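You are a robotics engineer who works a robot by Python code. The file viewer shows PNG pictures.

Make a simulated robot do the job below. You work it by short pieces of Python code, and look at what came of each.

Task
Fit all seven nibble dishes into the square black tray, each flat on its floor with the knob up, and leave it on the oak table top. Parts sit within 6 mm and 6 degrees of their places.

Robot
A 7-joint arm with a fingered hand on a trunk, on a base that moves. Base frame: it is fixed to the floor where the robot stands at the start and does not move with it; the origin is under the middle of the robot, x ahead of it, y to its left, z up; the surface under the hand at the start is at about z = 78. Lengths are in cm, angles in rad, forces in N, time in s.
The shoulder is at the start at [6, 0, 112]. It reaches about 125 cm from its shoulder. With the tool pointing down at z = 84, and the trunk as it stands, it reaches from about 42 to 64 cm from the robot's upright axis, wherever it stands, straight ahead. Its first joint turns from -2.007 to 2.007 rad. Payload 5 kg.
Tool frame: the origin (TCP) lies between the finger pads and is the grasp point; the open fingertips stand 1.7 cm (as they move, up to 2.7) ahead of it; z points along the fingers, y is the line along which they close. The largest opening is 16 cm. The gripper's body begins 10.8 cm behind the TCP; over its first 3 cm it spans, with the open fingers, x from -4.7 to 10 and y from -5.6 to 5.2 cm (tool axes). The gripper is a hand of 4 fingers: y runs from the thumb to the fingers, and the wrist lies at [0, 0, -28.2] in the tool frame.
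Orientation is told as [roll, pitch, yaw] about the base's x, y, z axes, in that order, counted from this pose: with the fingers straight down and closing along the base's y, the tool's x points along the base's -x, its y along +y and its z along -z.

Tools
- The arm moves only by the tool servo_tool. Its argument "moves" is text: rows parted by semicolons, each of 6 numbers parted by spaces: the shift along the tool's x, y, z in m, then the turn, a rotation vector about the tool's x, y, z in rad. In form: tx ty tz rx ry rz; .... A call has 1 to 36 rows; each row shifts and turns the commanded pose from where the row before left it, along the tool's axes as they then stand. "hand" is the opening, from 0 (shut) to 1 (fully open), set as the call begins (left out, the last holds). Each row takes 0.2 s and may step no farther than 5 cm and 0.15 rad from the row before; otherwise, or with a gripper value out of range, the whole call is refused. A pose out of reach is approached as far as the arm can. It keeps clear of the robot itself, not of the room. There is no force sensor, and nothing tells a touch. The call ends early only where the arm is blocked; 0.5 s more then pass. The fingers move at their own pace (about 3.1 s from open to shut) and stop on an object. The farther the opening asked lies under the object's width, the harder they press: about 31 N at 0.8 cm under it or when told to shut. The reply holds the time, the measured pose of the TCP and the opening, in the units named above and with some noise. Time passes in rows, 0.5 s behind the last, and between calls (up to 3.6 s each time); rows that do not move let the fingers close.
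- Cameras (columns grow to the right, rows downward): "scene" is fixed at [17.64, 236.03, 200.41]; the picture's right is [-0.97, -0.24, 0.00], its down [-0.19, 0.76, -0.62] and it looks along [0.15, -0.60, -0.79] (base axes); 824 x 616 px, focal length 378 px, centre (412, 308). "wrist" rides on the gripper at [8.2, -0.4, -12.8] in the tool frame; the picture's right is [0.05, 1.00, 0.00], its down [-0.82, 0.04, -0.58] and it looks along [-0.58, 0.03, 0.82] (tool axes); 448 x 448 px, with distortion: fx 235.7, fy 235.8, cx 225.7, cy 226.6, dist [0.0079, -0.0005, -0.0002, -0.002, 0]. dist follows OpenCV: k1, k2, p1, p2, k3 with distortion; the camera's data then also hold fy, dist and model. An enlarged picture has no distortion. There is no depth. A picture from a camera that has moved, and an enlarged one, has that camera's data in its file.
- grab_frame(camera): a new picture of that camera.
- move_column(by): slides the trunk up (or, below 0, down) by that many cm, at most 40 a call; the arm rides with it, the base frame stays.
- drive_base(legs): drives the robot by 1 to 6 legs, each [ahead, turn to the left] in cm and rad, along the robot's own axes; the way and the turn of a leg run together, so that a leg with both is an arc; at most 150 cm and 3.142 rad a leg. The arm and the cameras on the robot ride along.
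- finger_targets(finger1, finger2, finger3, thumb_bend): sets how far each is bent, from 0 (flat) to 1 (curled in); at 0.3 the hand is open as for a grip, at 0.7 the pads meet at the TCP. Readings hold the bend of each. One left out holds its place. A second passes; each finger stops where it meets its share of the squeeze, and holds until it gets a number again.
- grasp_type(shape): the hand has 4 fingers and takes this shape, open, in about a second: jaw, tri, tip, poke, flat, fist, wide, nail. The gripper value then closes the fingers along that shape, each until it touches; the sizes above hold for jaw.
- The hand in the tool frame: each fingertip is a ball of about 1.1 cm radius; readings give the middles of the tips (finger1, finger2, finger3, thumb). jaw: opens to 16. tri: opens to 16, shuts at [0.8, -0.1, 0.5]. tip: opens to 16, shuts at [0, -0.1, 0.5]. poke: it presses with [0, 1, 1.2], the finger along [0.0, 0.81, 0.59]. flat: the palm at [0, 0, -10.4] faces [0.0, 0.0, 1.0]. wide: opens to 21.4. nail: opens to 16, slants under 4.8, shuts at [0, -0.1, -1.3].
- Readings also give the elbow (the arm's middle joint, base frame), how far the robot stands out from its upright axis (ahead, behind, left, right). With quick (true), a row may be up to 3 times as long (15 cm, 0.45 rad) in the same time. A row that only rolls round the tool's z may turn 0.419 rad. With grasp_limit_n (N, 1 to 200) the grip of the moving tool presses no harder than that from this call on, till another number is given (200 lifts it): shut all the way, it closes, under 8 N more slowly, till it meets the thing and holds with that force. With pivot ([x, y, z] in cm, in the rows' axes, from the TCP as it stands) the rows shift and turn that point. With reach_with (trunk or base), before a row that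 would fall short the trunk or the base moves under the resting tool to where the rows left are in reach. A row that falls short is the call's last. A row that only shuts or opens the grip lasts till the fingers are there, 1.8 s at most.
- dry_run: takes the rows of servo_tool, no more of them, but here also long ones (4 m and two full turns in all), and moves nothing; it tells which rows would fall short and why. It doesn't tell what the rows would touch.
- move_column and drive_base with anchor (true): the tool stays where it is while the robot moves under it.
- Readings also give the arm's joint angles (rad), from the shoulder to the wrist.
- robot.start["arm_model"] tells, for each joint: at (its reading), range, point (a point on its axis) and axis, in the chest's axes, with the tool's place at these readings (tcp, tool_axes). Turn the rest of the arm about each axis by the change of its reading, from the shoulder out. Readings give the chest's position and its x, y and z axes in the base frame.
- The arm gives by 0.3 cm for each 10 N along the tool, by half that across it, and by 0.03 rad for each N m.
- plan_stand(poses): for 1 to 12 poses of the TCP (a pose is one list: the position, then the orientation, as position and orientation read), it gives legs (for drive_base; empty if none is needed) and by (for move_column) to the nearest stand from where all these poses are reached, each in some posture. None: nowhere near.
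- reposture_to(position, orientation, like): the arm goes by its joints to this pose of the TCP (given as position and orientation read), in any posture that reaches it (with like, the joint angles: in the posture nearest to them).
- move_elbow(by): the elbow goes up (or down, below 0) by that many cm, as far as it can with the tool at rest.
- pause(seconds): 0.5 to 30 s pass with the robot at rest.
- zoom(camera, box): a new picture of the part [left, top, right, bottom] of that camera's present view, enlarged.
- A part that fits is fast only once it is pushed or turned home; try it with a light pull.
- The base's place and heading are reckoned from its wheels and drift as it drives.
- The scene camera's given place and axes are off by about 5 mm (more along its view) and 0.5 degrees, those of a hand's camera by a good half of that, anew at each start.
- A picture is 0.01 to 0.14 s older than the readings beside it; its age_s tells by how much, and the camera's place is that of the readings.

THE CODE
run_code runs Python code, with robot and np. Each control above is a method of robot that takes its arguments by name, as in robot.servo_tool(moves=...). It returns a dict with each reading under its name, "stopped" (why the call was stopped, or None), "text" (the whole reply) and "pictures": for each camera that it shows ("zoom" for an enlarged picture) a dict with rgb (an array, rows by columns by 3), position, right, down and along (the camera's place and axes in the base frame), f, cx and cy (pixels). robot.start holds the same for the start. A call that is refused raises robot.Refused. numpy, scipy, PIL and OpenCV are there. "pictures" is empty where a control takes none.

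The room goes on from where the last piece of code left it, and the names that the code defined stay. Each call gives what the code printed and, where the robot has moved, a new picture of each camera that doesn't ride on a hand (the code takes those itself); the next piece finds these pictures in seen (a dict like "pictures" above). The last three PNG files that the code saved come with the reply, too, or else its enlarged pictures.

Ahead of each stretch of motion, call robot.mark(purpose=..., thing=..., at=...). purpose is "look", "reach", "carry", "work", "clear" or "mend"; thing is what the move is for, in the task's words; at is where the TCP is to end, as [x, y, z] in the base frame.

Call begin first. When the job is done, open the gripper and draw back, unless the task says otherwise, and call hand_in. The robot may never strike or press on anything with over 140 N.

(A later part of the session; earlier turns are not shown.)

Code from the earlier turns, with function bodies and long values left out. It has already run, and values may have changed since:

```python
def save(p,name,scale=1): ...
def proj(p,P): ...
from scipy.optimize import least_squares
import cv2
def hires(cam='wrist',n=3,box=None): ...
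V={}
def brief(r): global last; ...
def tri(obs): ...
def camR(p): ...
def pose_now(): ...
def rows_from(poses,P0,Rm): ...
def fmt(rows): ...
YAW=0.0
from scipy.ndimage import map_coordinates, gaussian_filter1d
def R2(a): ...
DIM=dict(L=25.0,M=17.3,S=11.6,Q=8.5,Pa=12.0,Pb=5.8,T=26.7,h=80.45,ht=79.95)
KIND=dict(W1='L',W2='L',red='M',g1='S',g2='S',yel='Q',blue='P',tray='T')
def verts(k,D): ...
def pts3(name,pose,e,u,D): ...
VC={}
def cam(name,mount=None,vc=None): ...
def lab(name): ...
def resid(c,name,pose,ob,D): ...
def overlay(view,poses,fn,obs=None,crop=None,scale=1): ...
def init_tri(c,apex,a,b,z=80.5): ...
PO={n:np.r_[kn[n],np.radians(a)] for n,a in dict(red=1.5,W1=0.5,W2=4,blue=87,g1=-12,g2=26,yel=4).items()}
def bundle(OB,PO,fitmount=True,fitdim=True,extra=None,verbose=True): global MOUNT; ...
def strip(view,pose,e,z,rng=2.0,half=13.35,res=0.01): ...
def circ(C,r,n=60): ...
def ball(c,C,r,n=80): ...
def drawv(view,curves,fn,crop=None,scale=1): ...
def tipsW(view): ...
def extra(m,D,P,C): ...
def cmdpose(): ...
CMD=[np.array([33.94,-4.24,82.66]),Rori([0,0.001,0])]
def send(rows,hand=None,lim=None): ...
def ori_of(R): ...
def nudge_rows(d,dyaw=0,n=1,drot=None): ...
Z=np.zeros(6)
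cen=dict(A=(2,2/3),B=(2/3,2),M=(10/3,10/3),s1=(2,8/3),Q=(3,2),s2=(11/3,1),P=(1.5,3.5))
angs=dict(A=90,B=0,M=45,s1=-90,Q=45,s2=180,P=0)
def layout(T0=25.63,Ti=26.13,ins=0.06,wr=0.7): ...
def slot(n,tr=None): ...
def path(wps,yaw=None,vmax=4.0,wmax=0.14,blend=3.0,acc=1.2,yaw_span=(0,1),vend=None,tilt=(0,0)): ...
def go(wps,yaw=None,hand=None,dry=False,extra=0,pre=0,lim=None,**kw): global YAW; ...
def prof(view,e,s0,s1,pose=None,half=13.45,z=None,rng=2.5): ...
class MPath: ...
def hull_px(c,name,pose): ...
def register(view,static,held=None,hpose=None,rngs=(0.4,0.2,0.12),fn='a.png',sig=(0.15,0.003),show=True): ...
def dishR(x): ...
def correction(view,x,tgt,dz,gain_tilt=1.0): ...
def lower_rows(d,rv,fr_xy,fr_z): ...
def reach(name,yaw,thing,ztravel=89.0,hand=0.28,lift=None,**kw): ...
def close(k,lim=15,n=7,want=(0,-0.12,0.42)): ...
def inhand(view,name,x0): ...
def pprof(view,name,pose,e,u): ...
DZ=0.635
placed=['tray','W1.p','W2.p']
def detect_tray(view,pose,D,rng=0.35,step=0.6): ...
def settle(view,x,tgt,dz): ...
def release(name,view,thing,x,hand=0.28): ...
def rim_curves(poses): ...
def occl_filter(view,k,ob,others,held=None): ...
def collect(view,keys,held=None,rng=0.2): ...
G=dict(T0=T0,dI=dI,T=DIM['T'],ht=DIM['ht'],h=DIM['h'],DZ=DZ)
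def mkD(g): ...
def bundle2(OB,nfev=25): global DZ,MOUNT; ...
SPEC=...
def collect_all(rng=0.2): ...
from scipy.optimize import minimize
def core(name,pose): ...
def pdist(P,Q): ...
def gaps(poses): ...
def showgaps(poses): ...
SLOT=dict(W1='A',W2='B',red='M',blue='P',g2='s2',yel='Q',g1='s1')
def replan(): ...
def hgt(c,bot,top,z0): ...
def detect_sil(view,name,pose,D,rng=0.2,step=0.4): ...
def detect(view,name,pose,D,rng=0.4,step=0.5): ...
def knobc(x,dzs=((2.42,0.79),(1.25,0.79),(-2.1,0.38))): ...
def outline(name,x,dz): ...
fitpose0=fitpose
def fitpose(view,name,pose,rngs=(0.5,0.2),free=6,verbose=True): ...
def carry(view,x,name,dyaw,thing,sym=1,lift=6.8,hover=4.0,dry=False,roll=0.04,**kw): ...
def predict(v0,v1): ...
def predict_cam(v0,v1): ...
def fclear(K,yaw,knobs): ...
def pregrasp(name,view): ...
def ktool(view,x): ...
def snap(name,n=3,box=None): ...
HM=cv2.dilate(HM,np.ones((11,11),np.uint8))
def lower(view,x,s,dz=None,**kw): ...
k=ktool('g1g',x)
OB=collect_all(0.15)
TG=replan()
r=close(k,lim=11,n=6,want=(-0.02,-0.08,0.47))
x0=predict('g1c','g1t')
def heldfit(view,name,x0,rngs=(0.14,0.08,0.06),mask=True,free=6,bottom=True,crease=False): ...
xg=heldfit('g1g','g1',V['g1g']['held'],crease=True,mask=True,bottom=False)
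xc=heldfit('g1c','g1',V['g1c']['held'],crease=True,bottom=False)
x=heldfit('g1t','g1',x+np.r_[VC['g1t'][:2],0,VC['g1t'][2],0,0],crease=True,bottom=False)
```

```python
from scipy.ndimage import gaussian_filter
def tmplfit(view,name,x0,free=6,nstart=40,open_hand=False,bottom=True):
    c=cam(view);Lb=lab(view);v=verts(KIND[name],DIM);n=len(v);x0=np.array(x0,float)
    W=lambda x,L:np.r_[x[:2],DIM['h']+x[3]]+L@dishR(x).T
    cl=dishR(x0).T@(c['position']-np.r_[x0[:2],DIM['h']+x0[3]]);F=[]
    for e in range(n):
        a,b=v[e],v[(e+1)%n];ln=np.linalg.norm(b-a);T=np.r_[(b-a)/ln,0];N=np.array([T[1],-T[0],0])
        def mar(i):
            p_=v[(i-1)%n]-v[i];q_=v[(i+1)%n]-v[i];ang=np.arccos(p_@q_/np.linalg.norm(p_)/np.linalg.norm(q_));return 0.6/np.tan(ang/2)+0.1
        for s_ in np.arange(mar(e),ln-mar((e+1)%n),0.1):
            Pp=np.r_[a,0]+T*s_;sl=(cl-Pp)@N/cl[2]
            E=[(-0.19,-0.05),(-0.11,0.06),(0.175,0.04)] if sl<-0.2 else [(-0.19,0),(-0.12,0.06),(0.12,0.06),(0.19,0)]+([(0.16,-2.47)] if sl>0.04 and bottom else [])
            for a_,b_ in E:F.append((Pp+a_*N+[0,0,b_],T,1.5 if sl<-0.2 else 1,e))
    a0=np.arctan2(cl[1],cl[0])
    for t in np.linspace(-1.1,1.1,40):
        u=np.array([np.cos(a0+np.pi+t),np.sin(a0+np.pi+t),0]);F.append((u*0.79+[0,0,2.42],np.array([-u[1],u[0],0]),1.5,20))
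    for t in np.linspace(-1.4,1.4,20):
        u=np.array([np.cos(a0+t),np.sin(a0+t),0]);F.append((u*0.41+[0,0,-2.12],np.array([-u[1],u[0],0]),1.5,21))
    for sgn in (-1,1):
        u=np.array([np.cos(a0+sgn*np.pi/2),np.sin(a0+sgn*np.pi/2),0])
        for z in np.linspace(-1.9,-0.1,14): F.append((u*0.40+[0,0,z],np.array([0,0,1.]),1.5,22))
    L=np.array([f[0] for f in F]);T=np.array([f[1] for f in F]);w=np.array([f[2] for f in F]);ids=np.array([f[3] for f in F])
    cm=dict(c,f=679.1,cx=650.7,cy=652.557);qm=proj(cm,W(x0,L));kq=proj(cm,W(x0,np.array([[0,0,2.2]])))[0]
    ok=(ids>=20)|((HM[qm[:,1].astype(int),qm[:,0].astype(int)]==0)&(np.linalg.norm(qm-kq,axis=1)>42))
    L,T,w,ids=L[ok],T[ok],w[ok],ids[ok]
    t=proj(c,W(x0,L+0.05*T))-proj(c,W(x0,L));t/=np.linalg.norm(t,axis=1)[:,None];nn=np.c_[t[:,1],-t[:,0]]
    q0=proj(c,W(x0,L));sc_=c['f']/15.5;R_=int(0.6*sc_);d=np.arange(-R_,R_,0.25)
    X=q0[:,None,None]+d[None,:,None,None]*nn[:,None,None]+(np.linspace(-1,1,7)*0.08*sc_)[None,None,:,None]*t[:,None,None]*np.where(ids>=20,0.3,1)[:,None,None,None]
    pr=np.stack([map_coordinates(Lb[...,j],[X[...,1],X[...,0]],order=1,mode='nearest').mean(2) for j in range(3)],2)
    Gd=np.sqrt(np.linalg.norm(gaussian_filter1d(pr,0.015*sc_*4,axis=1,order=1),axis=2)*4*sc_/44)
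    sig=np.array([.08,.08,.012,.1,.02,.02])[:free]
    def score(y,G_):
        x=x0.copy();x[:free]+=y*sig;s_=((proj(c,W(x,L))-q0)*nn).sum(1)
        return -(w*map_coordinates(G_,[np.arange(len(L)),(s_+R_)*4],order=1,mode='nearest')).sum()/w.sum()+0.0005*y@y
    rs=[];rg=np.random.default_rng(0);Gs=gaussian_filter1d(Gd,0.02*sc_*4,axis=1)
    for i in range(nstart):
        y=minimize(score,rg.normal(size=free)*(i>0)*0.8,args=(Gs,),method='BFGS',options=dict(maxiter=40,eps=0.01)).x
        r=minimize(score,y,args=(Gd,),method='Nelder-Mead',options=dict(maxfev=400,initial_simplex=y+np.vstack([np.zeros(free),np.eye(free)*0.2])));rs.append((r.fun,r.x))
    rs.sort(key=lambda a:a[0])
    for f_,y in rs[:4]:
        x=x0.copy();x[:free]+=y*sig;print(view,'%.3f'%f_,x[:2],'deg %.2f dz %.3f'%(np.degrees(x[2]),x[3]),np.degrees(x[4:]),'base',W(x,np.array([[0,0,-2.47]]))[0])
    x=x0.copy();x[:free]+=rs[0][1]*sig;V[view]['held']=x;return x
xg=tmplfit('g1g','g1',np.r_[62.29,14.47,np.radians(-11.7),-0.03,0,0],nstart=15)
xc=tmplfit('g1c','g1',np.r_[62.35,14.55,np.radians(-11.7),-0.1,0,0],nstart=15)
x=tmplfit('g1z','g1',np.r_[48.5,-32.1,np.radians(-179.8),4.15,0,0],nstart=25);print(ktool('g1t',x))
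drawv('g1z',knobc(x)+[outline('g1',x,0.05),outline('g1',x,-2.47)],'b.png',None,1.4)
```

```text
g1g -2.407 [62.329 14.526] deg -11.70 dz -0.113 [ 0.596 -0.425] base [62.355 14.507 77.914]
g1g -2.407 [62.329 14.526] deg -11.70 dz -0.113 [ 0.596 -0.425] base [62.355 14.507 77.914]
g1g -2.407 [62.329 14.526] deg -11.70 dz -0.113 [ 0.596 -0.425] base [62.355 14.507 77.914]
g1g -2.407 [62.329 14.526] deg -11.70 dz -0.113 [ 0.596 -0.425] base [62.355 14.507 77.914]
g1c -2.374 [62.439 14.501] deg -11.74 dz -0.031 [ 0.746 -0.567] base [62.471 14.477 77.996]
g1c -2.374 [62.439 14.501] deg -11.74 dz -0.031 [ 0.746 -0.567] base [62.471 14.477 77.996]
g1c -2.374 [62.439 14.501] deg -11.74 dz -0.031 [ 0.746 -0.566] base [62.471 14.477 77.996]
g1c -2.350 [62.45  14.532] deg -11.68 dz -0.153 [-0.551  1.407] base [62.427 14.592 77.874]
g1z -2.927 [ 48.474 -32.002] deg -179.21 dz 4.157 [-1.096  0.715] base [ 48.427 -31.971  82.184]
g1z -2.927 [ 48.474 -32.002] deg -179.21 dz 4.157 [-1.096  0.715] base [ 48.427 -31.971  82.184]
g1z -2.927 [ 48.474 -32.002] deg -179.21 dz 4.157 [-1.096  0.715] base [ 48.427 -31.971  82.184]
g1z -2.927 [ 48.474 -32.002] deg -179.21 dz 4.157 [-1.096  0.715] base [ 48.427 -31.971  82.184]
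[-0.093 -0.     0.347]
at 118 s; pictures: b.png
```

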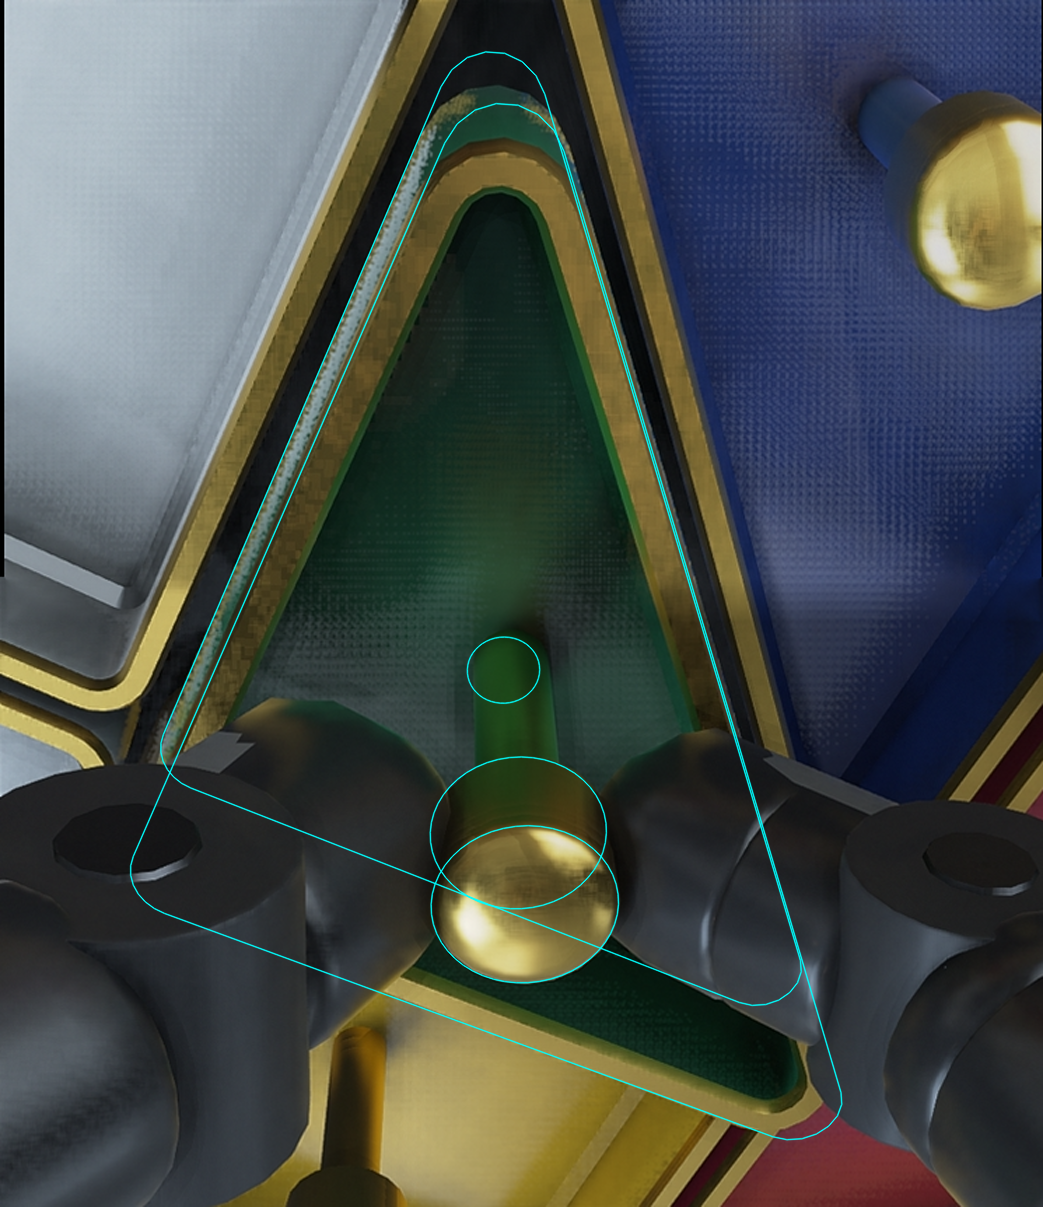

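```python
x[4:]-=np.radians([-0.755,0.36]);V['g1t']['held']=x.copy()
s=np.r_[TG['g1'][:2],-np.pi]
r=lower('g1t',x,s,dz=DZ+0.2,gain_tilt=0.0)
p=snap('g1d');register('g1d',placed,sig=(0.1,0.0015),rngs=(0.3,0.15,0.1))
x=tmplfit('g1d','g1',predict_cam('g1t','g1d'),nstart=10,bottom=False);print(s)
showgaps({**{k:PO[k] for k in placed[1:]},'g1':x})
drawv('g1d',knobc(x)+[outline('g1',x,0.05)],'b.png',(400,280,920,760),2.5)
```

```text
d [-0.089 -0.091 -3.387] [-0.005  0.005 -0.786]
{'stopped': None, 'time_s': 119.9, 'position': [48.39, -32.18, 83.47], 'orientation': [0.032, 0.001, -1.94], 'width': 1.14, 'fingertips': [[3.02, 9.37, 0.4], [-0.05, 1.61, 0.62], [-3.03, 9.48, 0.51], [-0.02, -1.83, 0.45]], 'joint angles': [0.412, 0.653, -0.176, 1.967, 0.236, 0.51, -0.387], 'robot x, y, heading': [-10.14, 0.01, 0.001], 'chest position': [-9.92, -0.05, 112.08]}
cmd [ 48.474 -32.125  83.498] [ 0.035 -0.    -1.944] err [-0.084 -0.055 -0.028]
g1d corr [ 0.152 -0.038 -0.04 ] [-0.037  0.585  0.029] sd [0.011 0.017 0.018] [1.19  1.125 0.838]
   tray {3: (12, -0.031)}
   W2.p {0: (14, 0.016), 2: (4, 0.022)}
   red.p {0: (9, 0.042), 1: (21, -0.006), 2: (13, 0.003)}
   blue.p {0: (3, -0.024), 1: (8, -0.024), 2: (10, 0.01), 3: (7, 0.01)}
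   yel.p {0: (14, 0.003), 1: (2, -0.01), 2: (18, -0.011), 3: (18, -0.008)}
   g2.p {1: (11, 0.002), 2: (13, -0.014)}
g1d -2.648 [ 48.41  -32.175] deg -179.67 dz 0.749 [-0.429  0.172] base [ 48.392 -32.168  78.776]
g1d -2.648 [ 48.41  -32.175] deg -179.67 dz 0.749 [-0.43   0.173] base [ 48.392 -32.168  78.776]
g1d -2.648 [ 48.41  -32.175] deg -179.67 dz 0.750 [-0.427  0.171] base [ 48.392 -32.168  78.776]
g1d -2.648 [ 48.41  -32.175] deg -179.67 dz 0.749 [-0.429  0.172] base [ 48.392 -32.168  78.776]
[ 48.385 -32.092  -3.142]
{'W1.p|-x': [0.08, 0.09], 'W1.p|W2.p': [0.29, 0.29], 'W1.p|yel.p': [0.32, 0.32], 'W1.p|g2.p': [0.26, 0.3], 'W2.p|+y': [0.03, 0.11], 'W2.p|blue.p': [0.27, 0.3], 'W2.p|g1': [0.36, 0.43], 'red.p|+x': [0.19, 0.2], 'red.p|-y': [0.11, 0.12], 'red.p|blue.p': [0.41, 0.42], 'red.p|yel.p': [0.29, 0.35], 'blue.p|+x': [0.07, 0.08], 'blue.p|g1': [0.26, 0.27], 'yel.p|-y': [0.52, 6.09], 'yel.p|g2.p': [0.21, 0.22], 'yel.p|g1': [0.29, 0.29], 'g2.p|-y': [0.28, 0.32]}
at 120 s; pictures: scene, a.png, b.png
```

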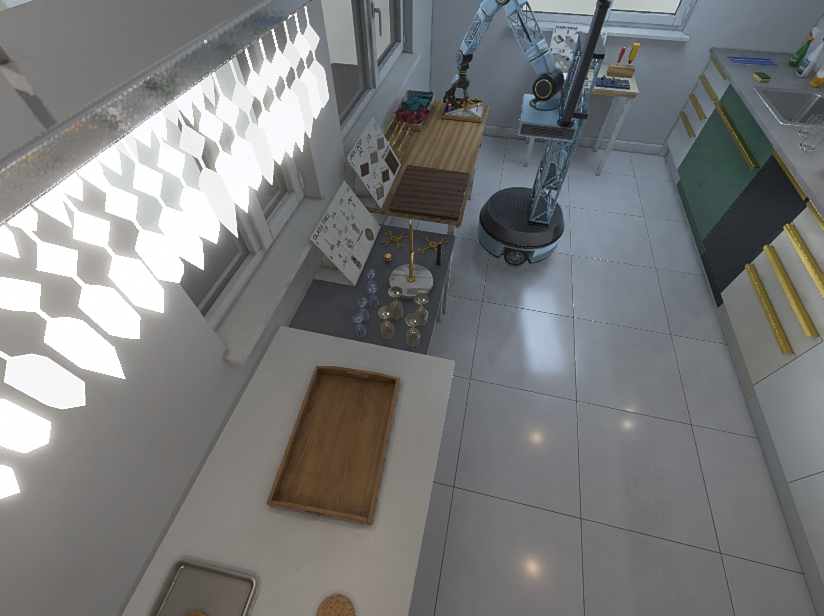

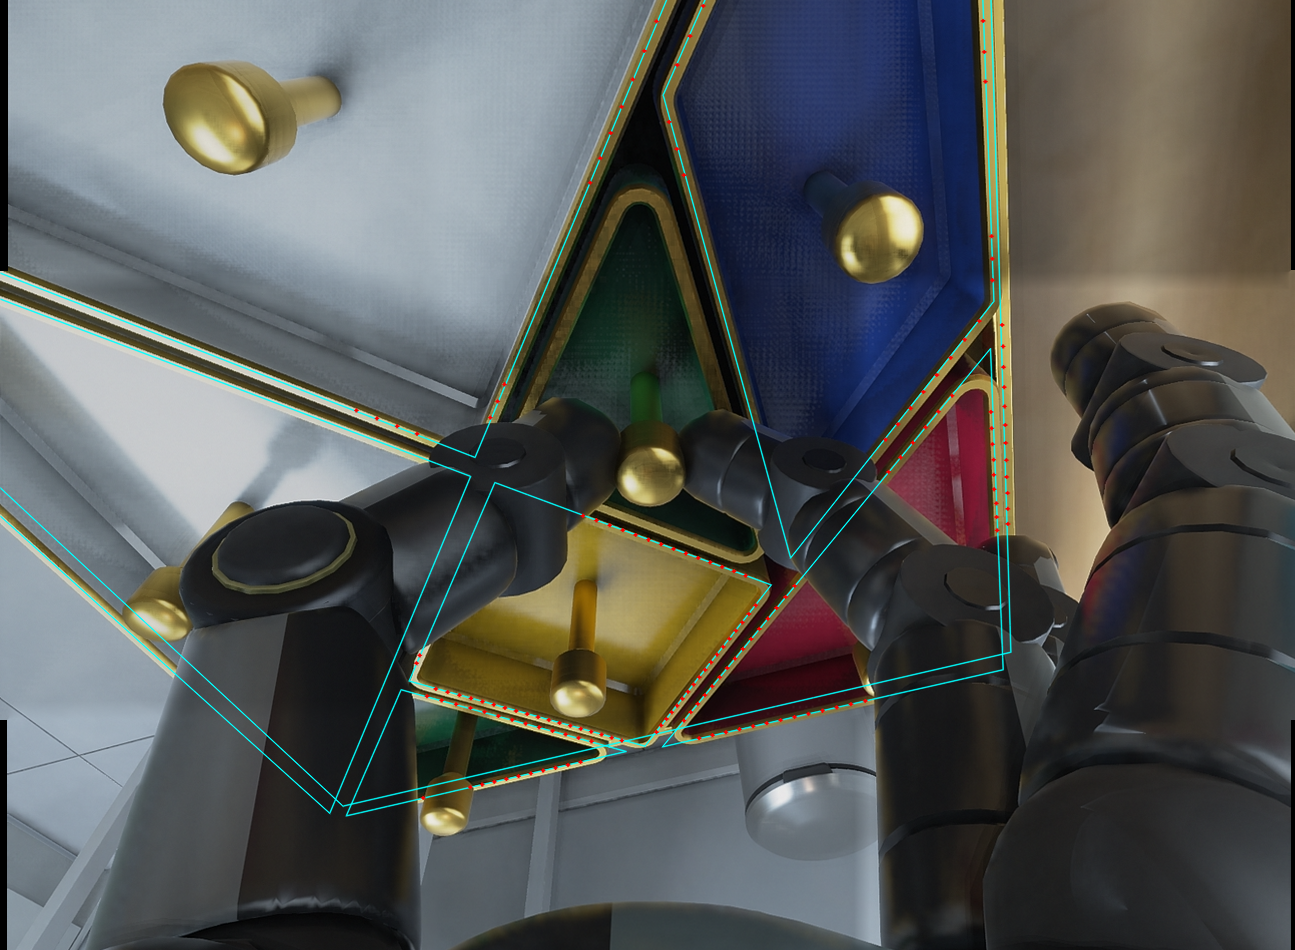

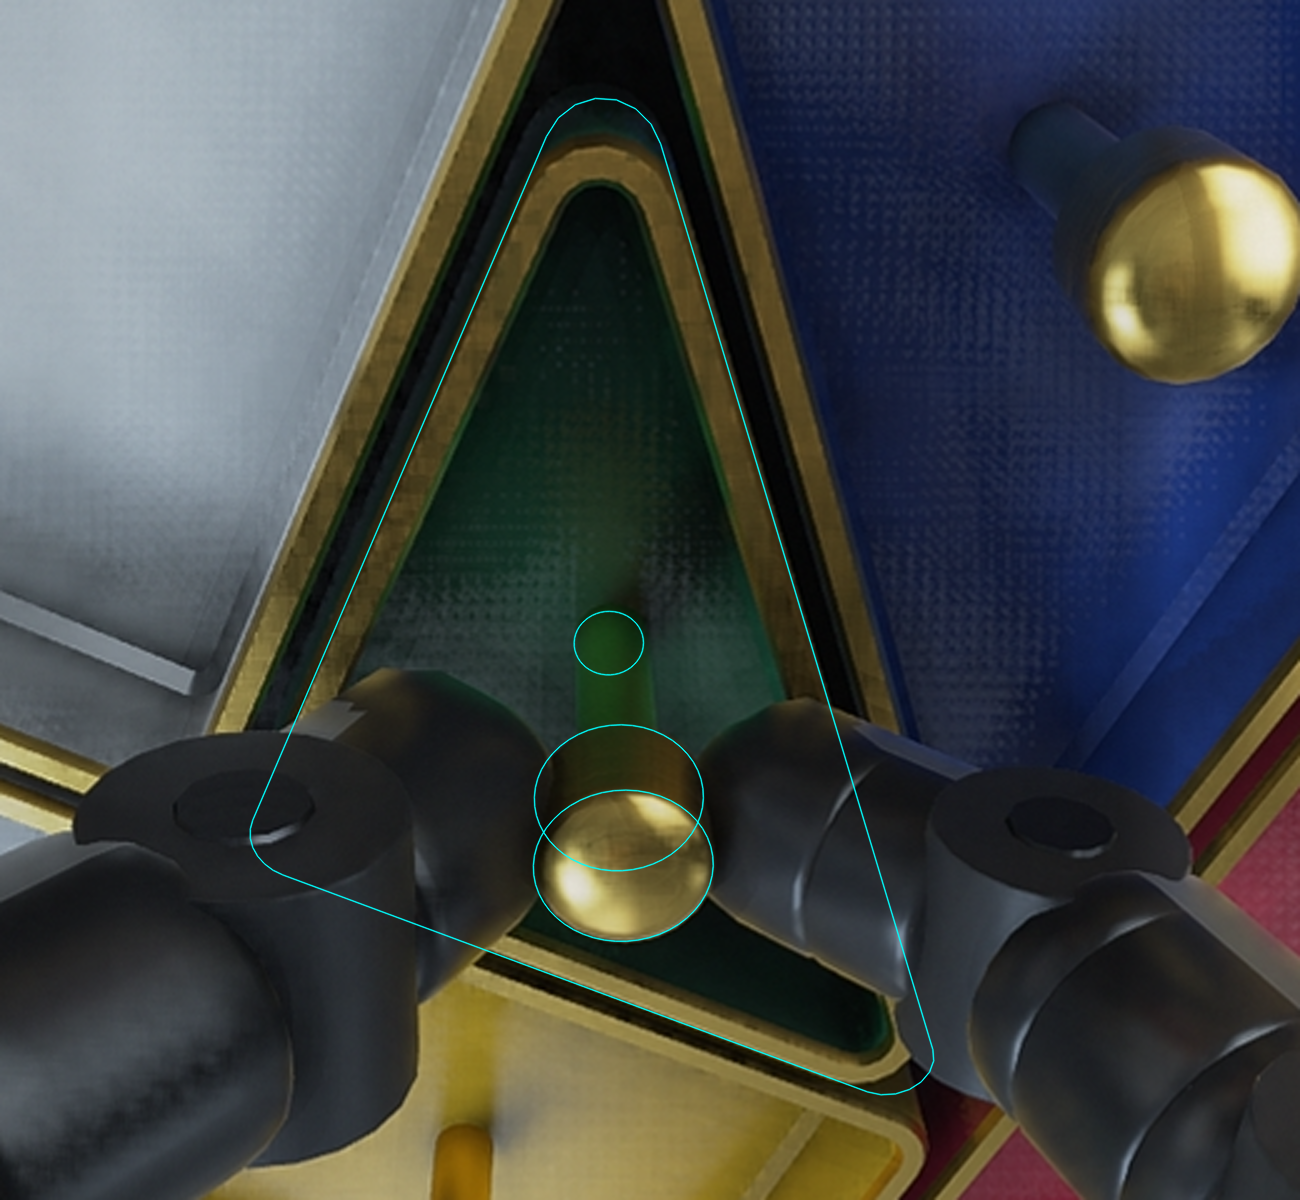

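```python
r=send(nudge_rows([0,0,-0.19],n=2))
robot.mark(purpose='clear',thing='green nibble dish',at=[48.5,-17,103])
r=send([Z]*4,hand=0.28)
p=snap('g1r');register('g1r',placed,sig=(0.1,0.0015),rngs=(0.3,0.15,0.1),show=False)
x=tmplfit('g1r','g1',np.r_[x[:3],DZ,0,0],nstart=6,bottom=False)
PO['g1.p']=np.r_[x[:3],DZ,0,0];placed.append('g1.p')
P=CMD[0].copy()
r=go([P+[0,0,9],[48.5,-17,103]],yaw=YAW,hand=1.0,vmax=2.5,acc=0.8,vend=0.6,blend=[(4,6)],extra=1)
p=snap('end');save(p,'a.png')
V['s_end']=hires('scene',2,[430,88,500,140]);save(V['s_end'],'b.png')
V['s_all']=hires('scene',2,[340,80,520,230]);save(V['s_all'],'c.png',0.8)
```

```text
{'stopped': None, 'time_s': 120.6, 'position': [48.43, -32.14, 83.3], 'orientation': [0.032, 0.001, -1.94], 'width': 1.14, 'fingertips': [[3.02, 9.37, 0.4], [-0.05, 1.61, 0.62], [-3.03, 9.48, 0.51], [-0.02, -1.83, 0.45]], 'joint angles': [0.412, 0.656, -0.176, 1.967, 0.237, 0.506, -0.387], 'robot x, y, heading': [-10.14, 0.01, 0.001], 'chest position': [-9.91, -0.06, 112.08]}
cmd [ 48.474 -32.125  83.308] [ 0.035 -0.    -1.944] err [-0.044 -0.015 -0.008]
{'stopped': None, 'time_s': 123.1, 'position': [48.43, -32.12, 83.3], 'orientation': [0.029, 0.0, -1.941], 'width': 4.35, 'fingertips': [[2.93, 12.44, -1.54], [0.01, 3.34, 0.71], [-2.98, 12.45, -1.38], [-0.03, -3.56, 0.5]], 'joint angles': [0.412, 0.656, -0.176, 1.967, 0.237, 0.51, -0.386], 'robot x, y, heading': [-10.14, 0.01, 0.001], 'chest position': [-9.94, -0.04, 112.08]}
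cmd [ 48.474 -32.125  83.308] [ 0.035 -0.    -1.944] err [-0.044  0.005 -0.008]
g1r corr [-0.015 -0.109 -0.049] [0.195 1.397 0.323] sd [0.01  0.016 0.018] [1.075 1.079 0.765]
   tray {3: (12, -0.044)}
   W1.p {0: (1, -0.028), 1: (4, 0.042), 2: (11, 0.007)}
   W2.p {0: (1, -0.097), 2: (16, 0.001)}
   red.p {0: (4, 0.011), 1: (19, -0.004), 2: (15, -0.0)}
   blue.p {0: (5, -0.024), 1: (7, -0.019), 2: (7, 0.017), 3: (7, 0.004)}
   yel.p {0: (18, 0.0), 1: (10, -0.011), 2: (18, -0.011), 3: (18, -0.011)}
   g2.p {0: (6, 0.002), 1: (14, 0.003), 2: (13, -0.017)}
g1r -2.602 [ 48.483 -32.188] deg -178.70 dz 0.533 [-0.283 -0.092] base [ 48.47  -32.192  78.559]
g1r -2.602 [ 48.483 -32.188] deg -178.70 dz 0.533 [-0.283 -0.092] base [ 48.47  -32.192  78.559]
g1r -2.602 [ 48.483 -32.188] deg -178.70 dz 0.533 [-0.283 -0.092] base [ 48.47  -32.192  78.559]
g1r -2.602 [ 48.483 -32.188] deg -178.70 dz 0.533 [-0.283 -0.093] base [ 48.47  -32.192  78.559]
{'stopped': None, 'time_s': 126.5, 'position': [48.48, -16.91, 102.81], 'orientation': [0.0, 0.001, -1.935], 'width': 15.97, 'fingertips': [[2.93, 12.44, -1.54], [0.0, 9.04, 0.62], [-2.98, 12.45, -1.38], [-0.08, -9.31, 0.41]], 'joint angles': [0.112, 0.284, -0.232, 2.028, 0.087, 0.834, -0.031], 'robot x, y, heading': [-10.14, 0.01, 0.001], 'chest position': [-9.92, -0.05, 112.08]}
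cmd [ 48.5 -17.  103. ] [ 0.    0.   -1.93] err [-0.02  0.09 -0.19]
at 127 s; pictures: scene, a.png, b.png, c.png
```

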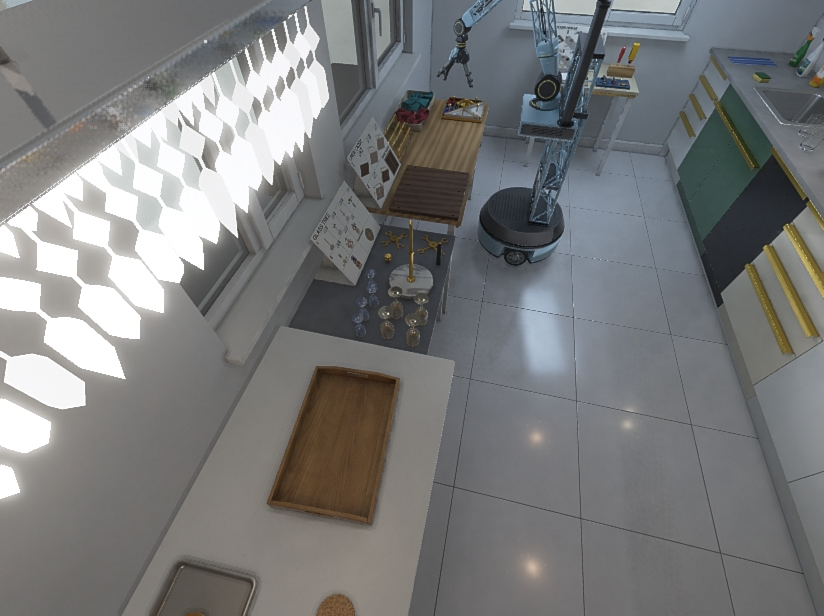

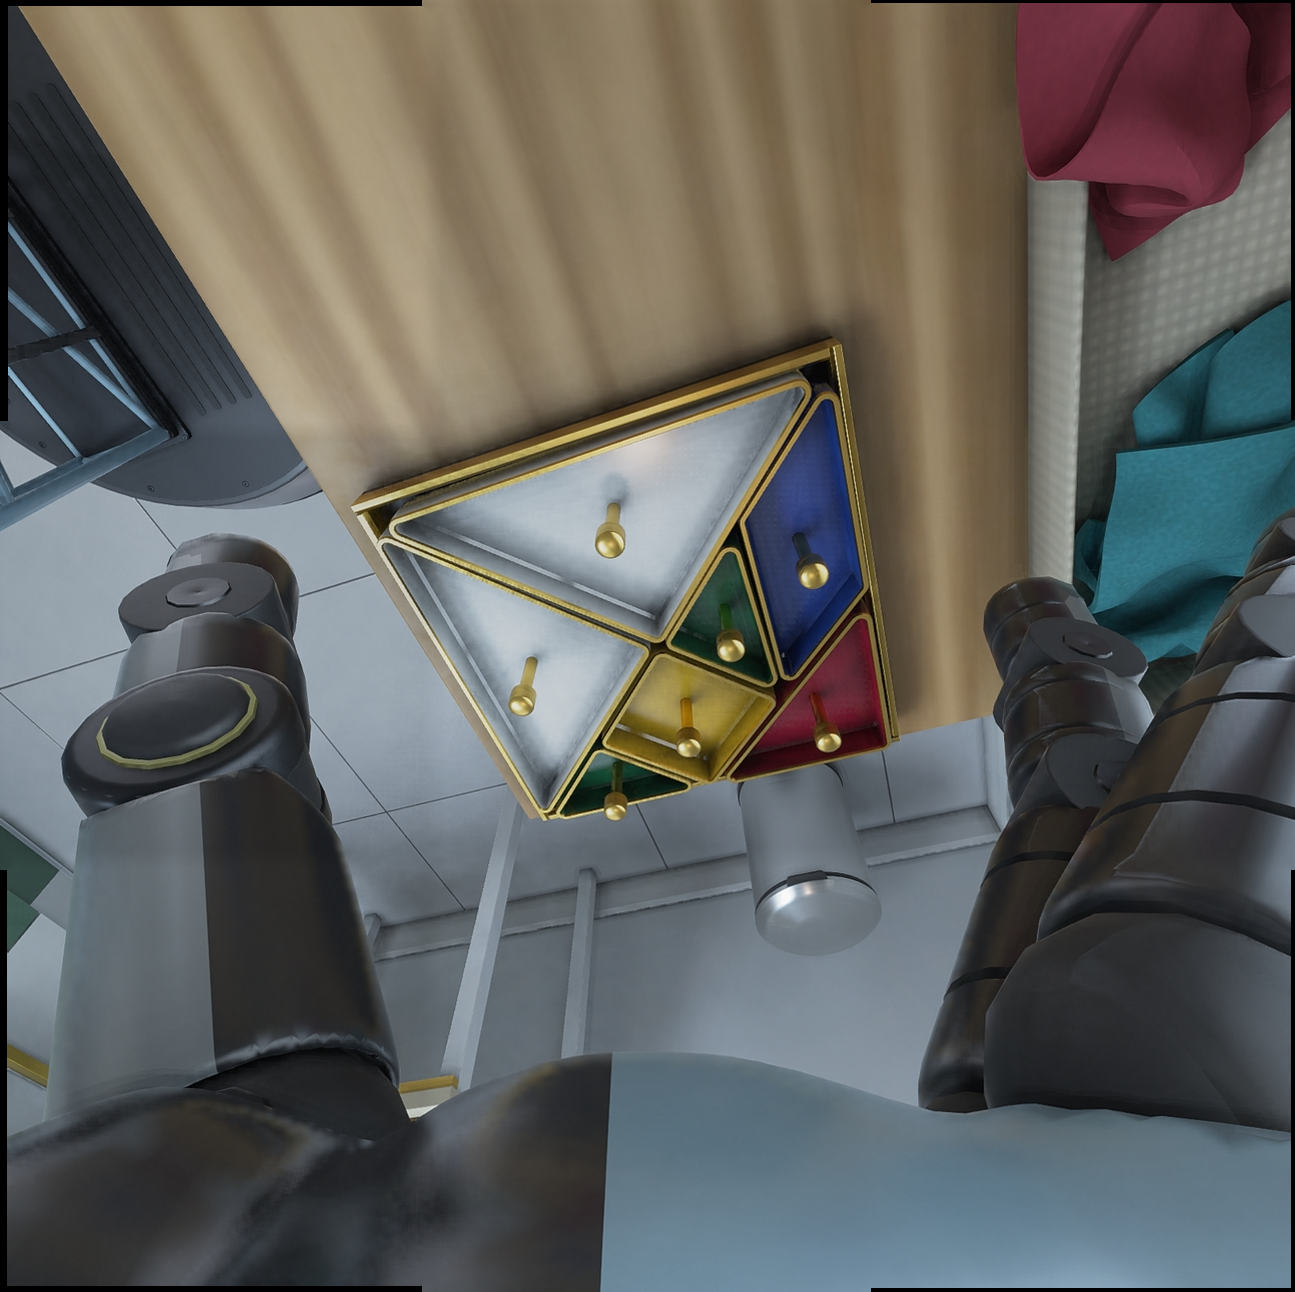

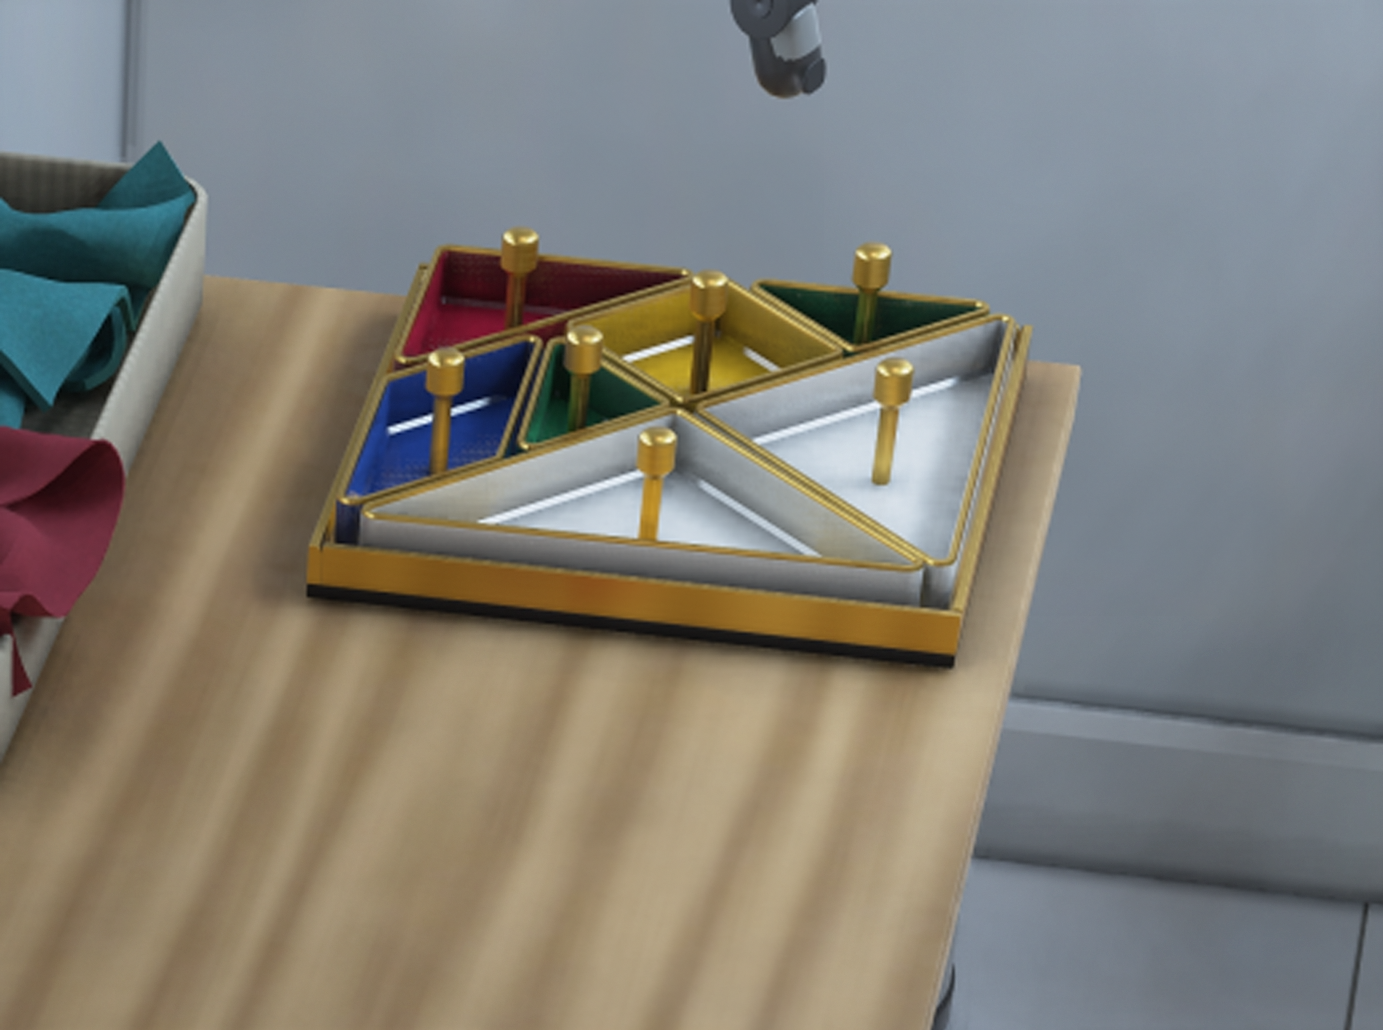

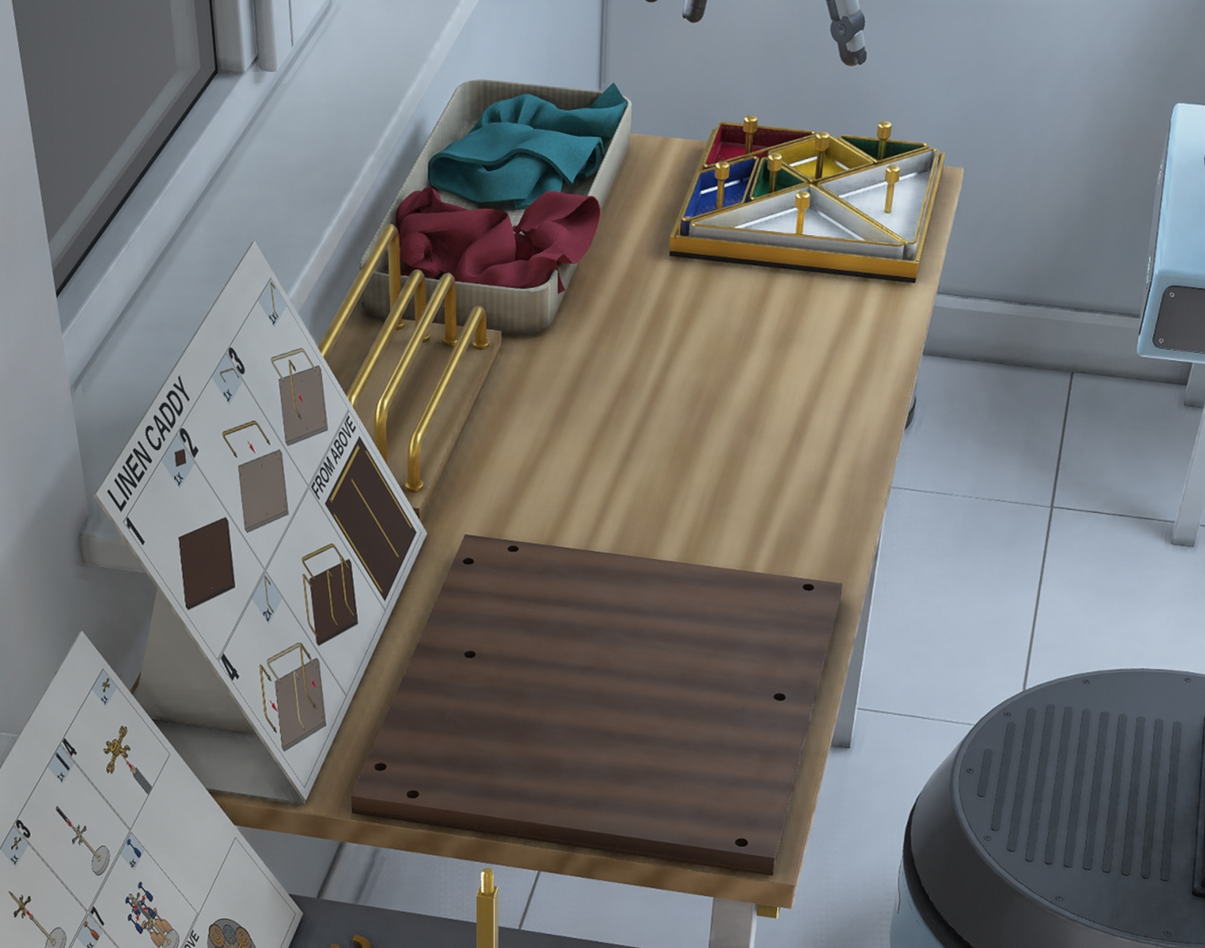

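```python
register('end',placed,sig=(0.12,0.0015),rngs=(0.3,0.15,0.1),show=False)
tr=PO['tray'];th=tr[2]-np.pi/2;ce=cam('end');cs=cam('s_end')
kw=dict(W1=(522,702),W2=(609,544),red=(828,740),blue=(813,574),g2=(615,809),yel=(689,745),g1=(730,647))
ks=dict(W1=(893,369),W2=(657,437),red=(520,237),blue=(446,357),g2=(872,252),yel=(709,280),g1=(585,336))
for n,sl in SLOT.items():
    x,ob=fitpose0('end',n,PO[n+'.p'],(0.15,0.1),free=3,verbose=False)
    ideal=tr[:2]+R2(th)@((np.array(cen[sl])-2)*G['T0']/4);per={'yel':90,'blue':180}.get(n,360)
    da=(np.degrees(x[2]-th)-angs[sl]+per/2)%per-per/2
    f=lambda z:proj(cs,np.r_[x[:2],z[0]])[0]-np.array(ks[n])
    print(n,'off mm %.1f'%(10*np.linalg.norm(x[:2]-ideal)),'deg %.1f'%da,'knob top z %.2f'%least_squares(f,[83.5]).x[0],'wrist px err',(proj(ce,np.r_[x[:2],DIM['h']+DZ+2.42])[0]-kw[n]).round(1))
overlay('s_end',{k:PO[k] for k in placed},'a.png',crop=(280,200,1100,700),scale=1.6)
```

```text
end corr [ 0.107 -0.117  0.102] [0.159 0.384 0.606] sd [0.027 0.017 0.025] [0.818 0.9   0.506]
   tray {0: (42, 0.005), 3: (41, -0.018)}
   W1.p {0: (30, -0.005), 1: (32, 0.006), 2: (31, 0.024)}
   W2.p {0: (5, -0.057), 1: (15, 0.039), 2: (18, -0.008)}
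   red.p {0: (20, 0.067), 1: (29, -0.011), 2: (20, -0.003)}
   blue.p {0: (21, 0.019), 1: (14, -0.018), 2: (21, 0.056), 3: (14, -0.034)}
   yel.p {0: (2, 0.034), 1: (18, -0.006), 2: (18, -0.044), 3: (18, -0.008)}
   g2.p {0: (13, 0.012), 1: (18, -0.008), 2: (13, 0.0)}
   g1.p {0: (13, 0.006), 1: (18, -0.001), 2: (13, -0.057)}
W1 off mm 1.4 deg -0.0 knob top z 83.52 wrist px err [-0.6  2. ]
W2 off mm 1.0 deg 1.1 knob top z 83.55 wrist px err [0.6 0.2]
red off mm 1.9 deg -0.0 knob top z 83.52 wrist px err [0.5 2.2]
blue off mm 3.3 deg 0.5 knob top z 83.65 wrist px err [0.5 0.4]
g2 off mm 1.1 deg 0.2 knob top z 83.57 wrist px err [-0.3  1.8]
yel off mm 0.1 deg 0.5 knob top z 83.53 wrist px err [-0.8  2. ]
g1 off mm 1.7 deg 1.1 knob top z 83.59 wrist px err [-0.   2.3]
at 127 s; pictures: a.png
```

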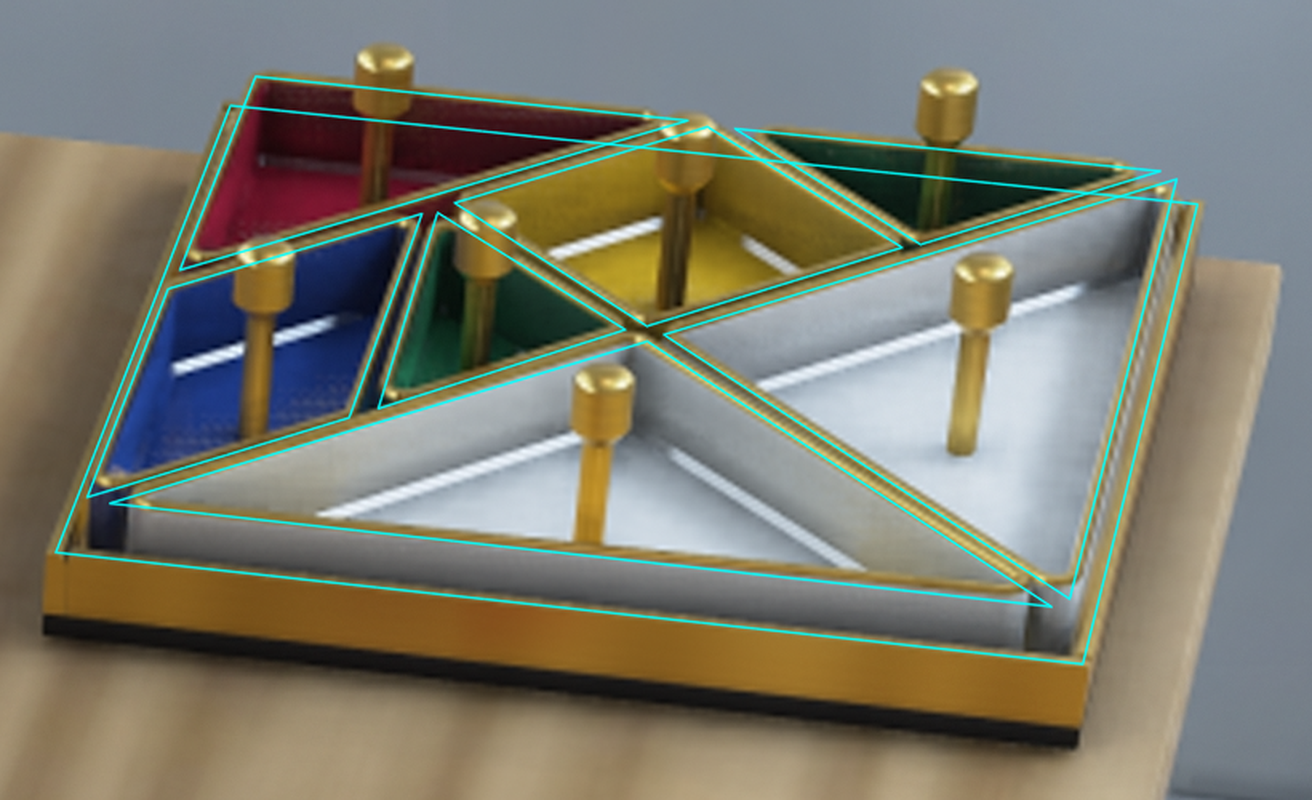

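```python
V['endz']=dict(hires('wrist',3,[115,110,320,290]),tcp=V['end']['tcp'],ori=V['end']['ori']);VC['endz']=VC['end'].copy()
overlay('endz',{k:PO[k] for k in placed},'a.png')
def rect(view,z,res=0.02,box=(29.5,58.5,-47,-17.5)):
    c=cam(view);xs=np.arange(box[1],box[0],-res);ys=np.arange(box[2],box[3],res);X,Y=np.meshgrid(xs,ys)
    q=proj(c,np.c_[X.ravel(),Y.ravel(),np.full(X.size,z)]).reshape(*X.shape,2).astype(np.float32)
    return cv2.remap(c['rgb'],q[...,0],q[...,1],cv2.INTER_CUBIC)
bx=(29.5,58.5,-24,-17.5)
save(dict(rgb=np.vstack([rect(v,DIM['h']+DZ,box=bx) for v in ('s_blue','s_end','W2r','endz')])),'b.png')
save(dict(rgb=rect('endz',DIM['h']+DZ,0.022)),'c.png')
```

```text
at 127 s; pictures: a.png, b.png, c.png
```

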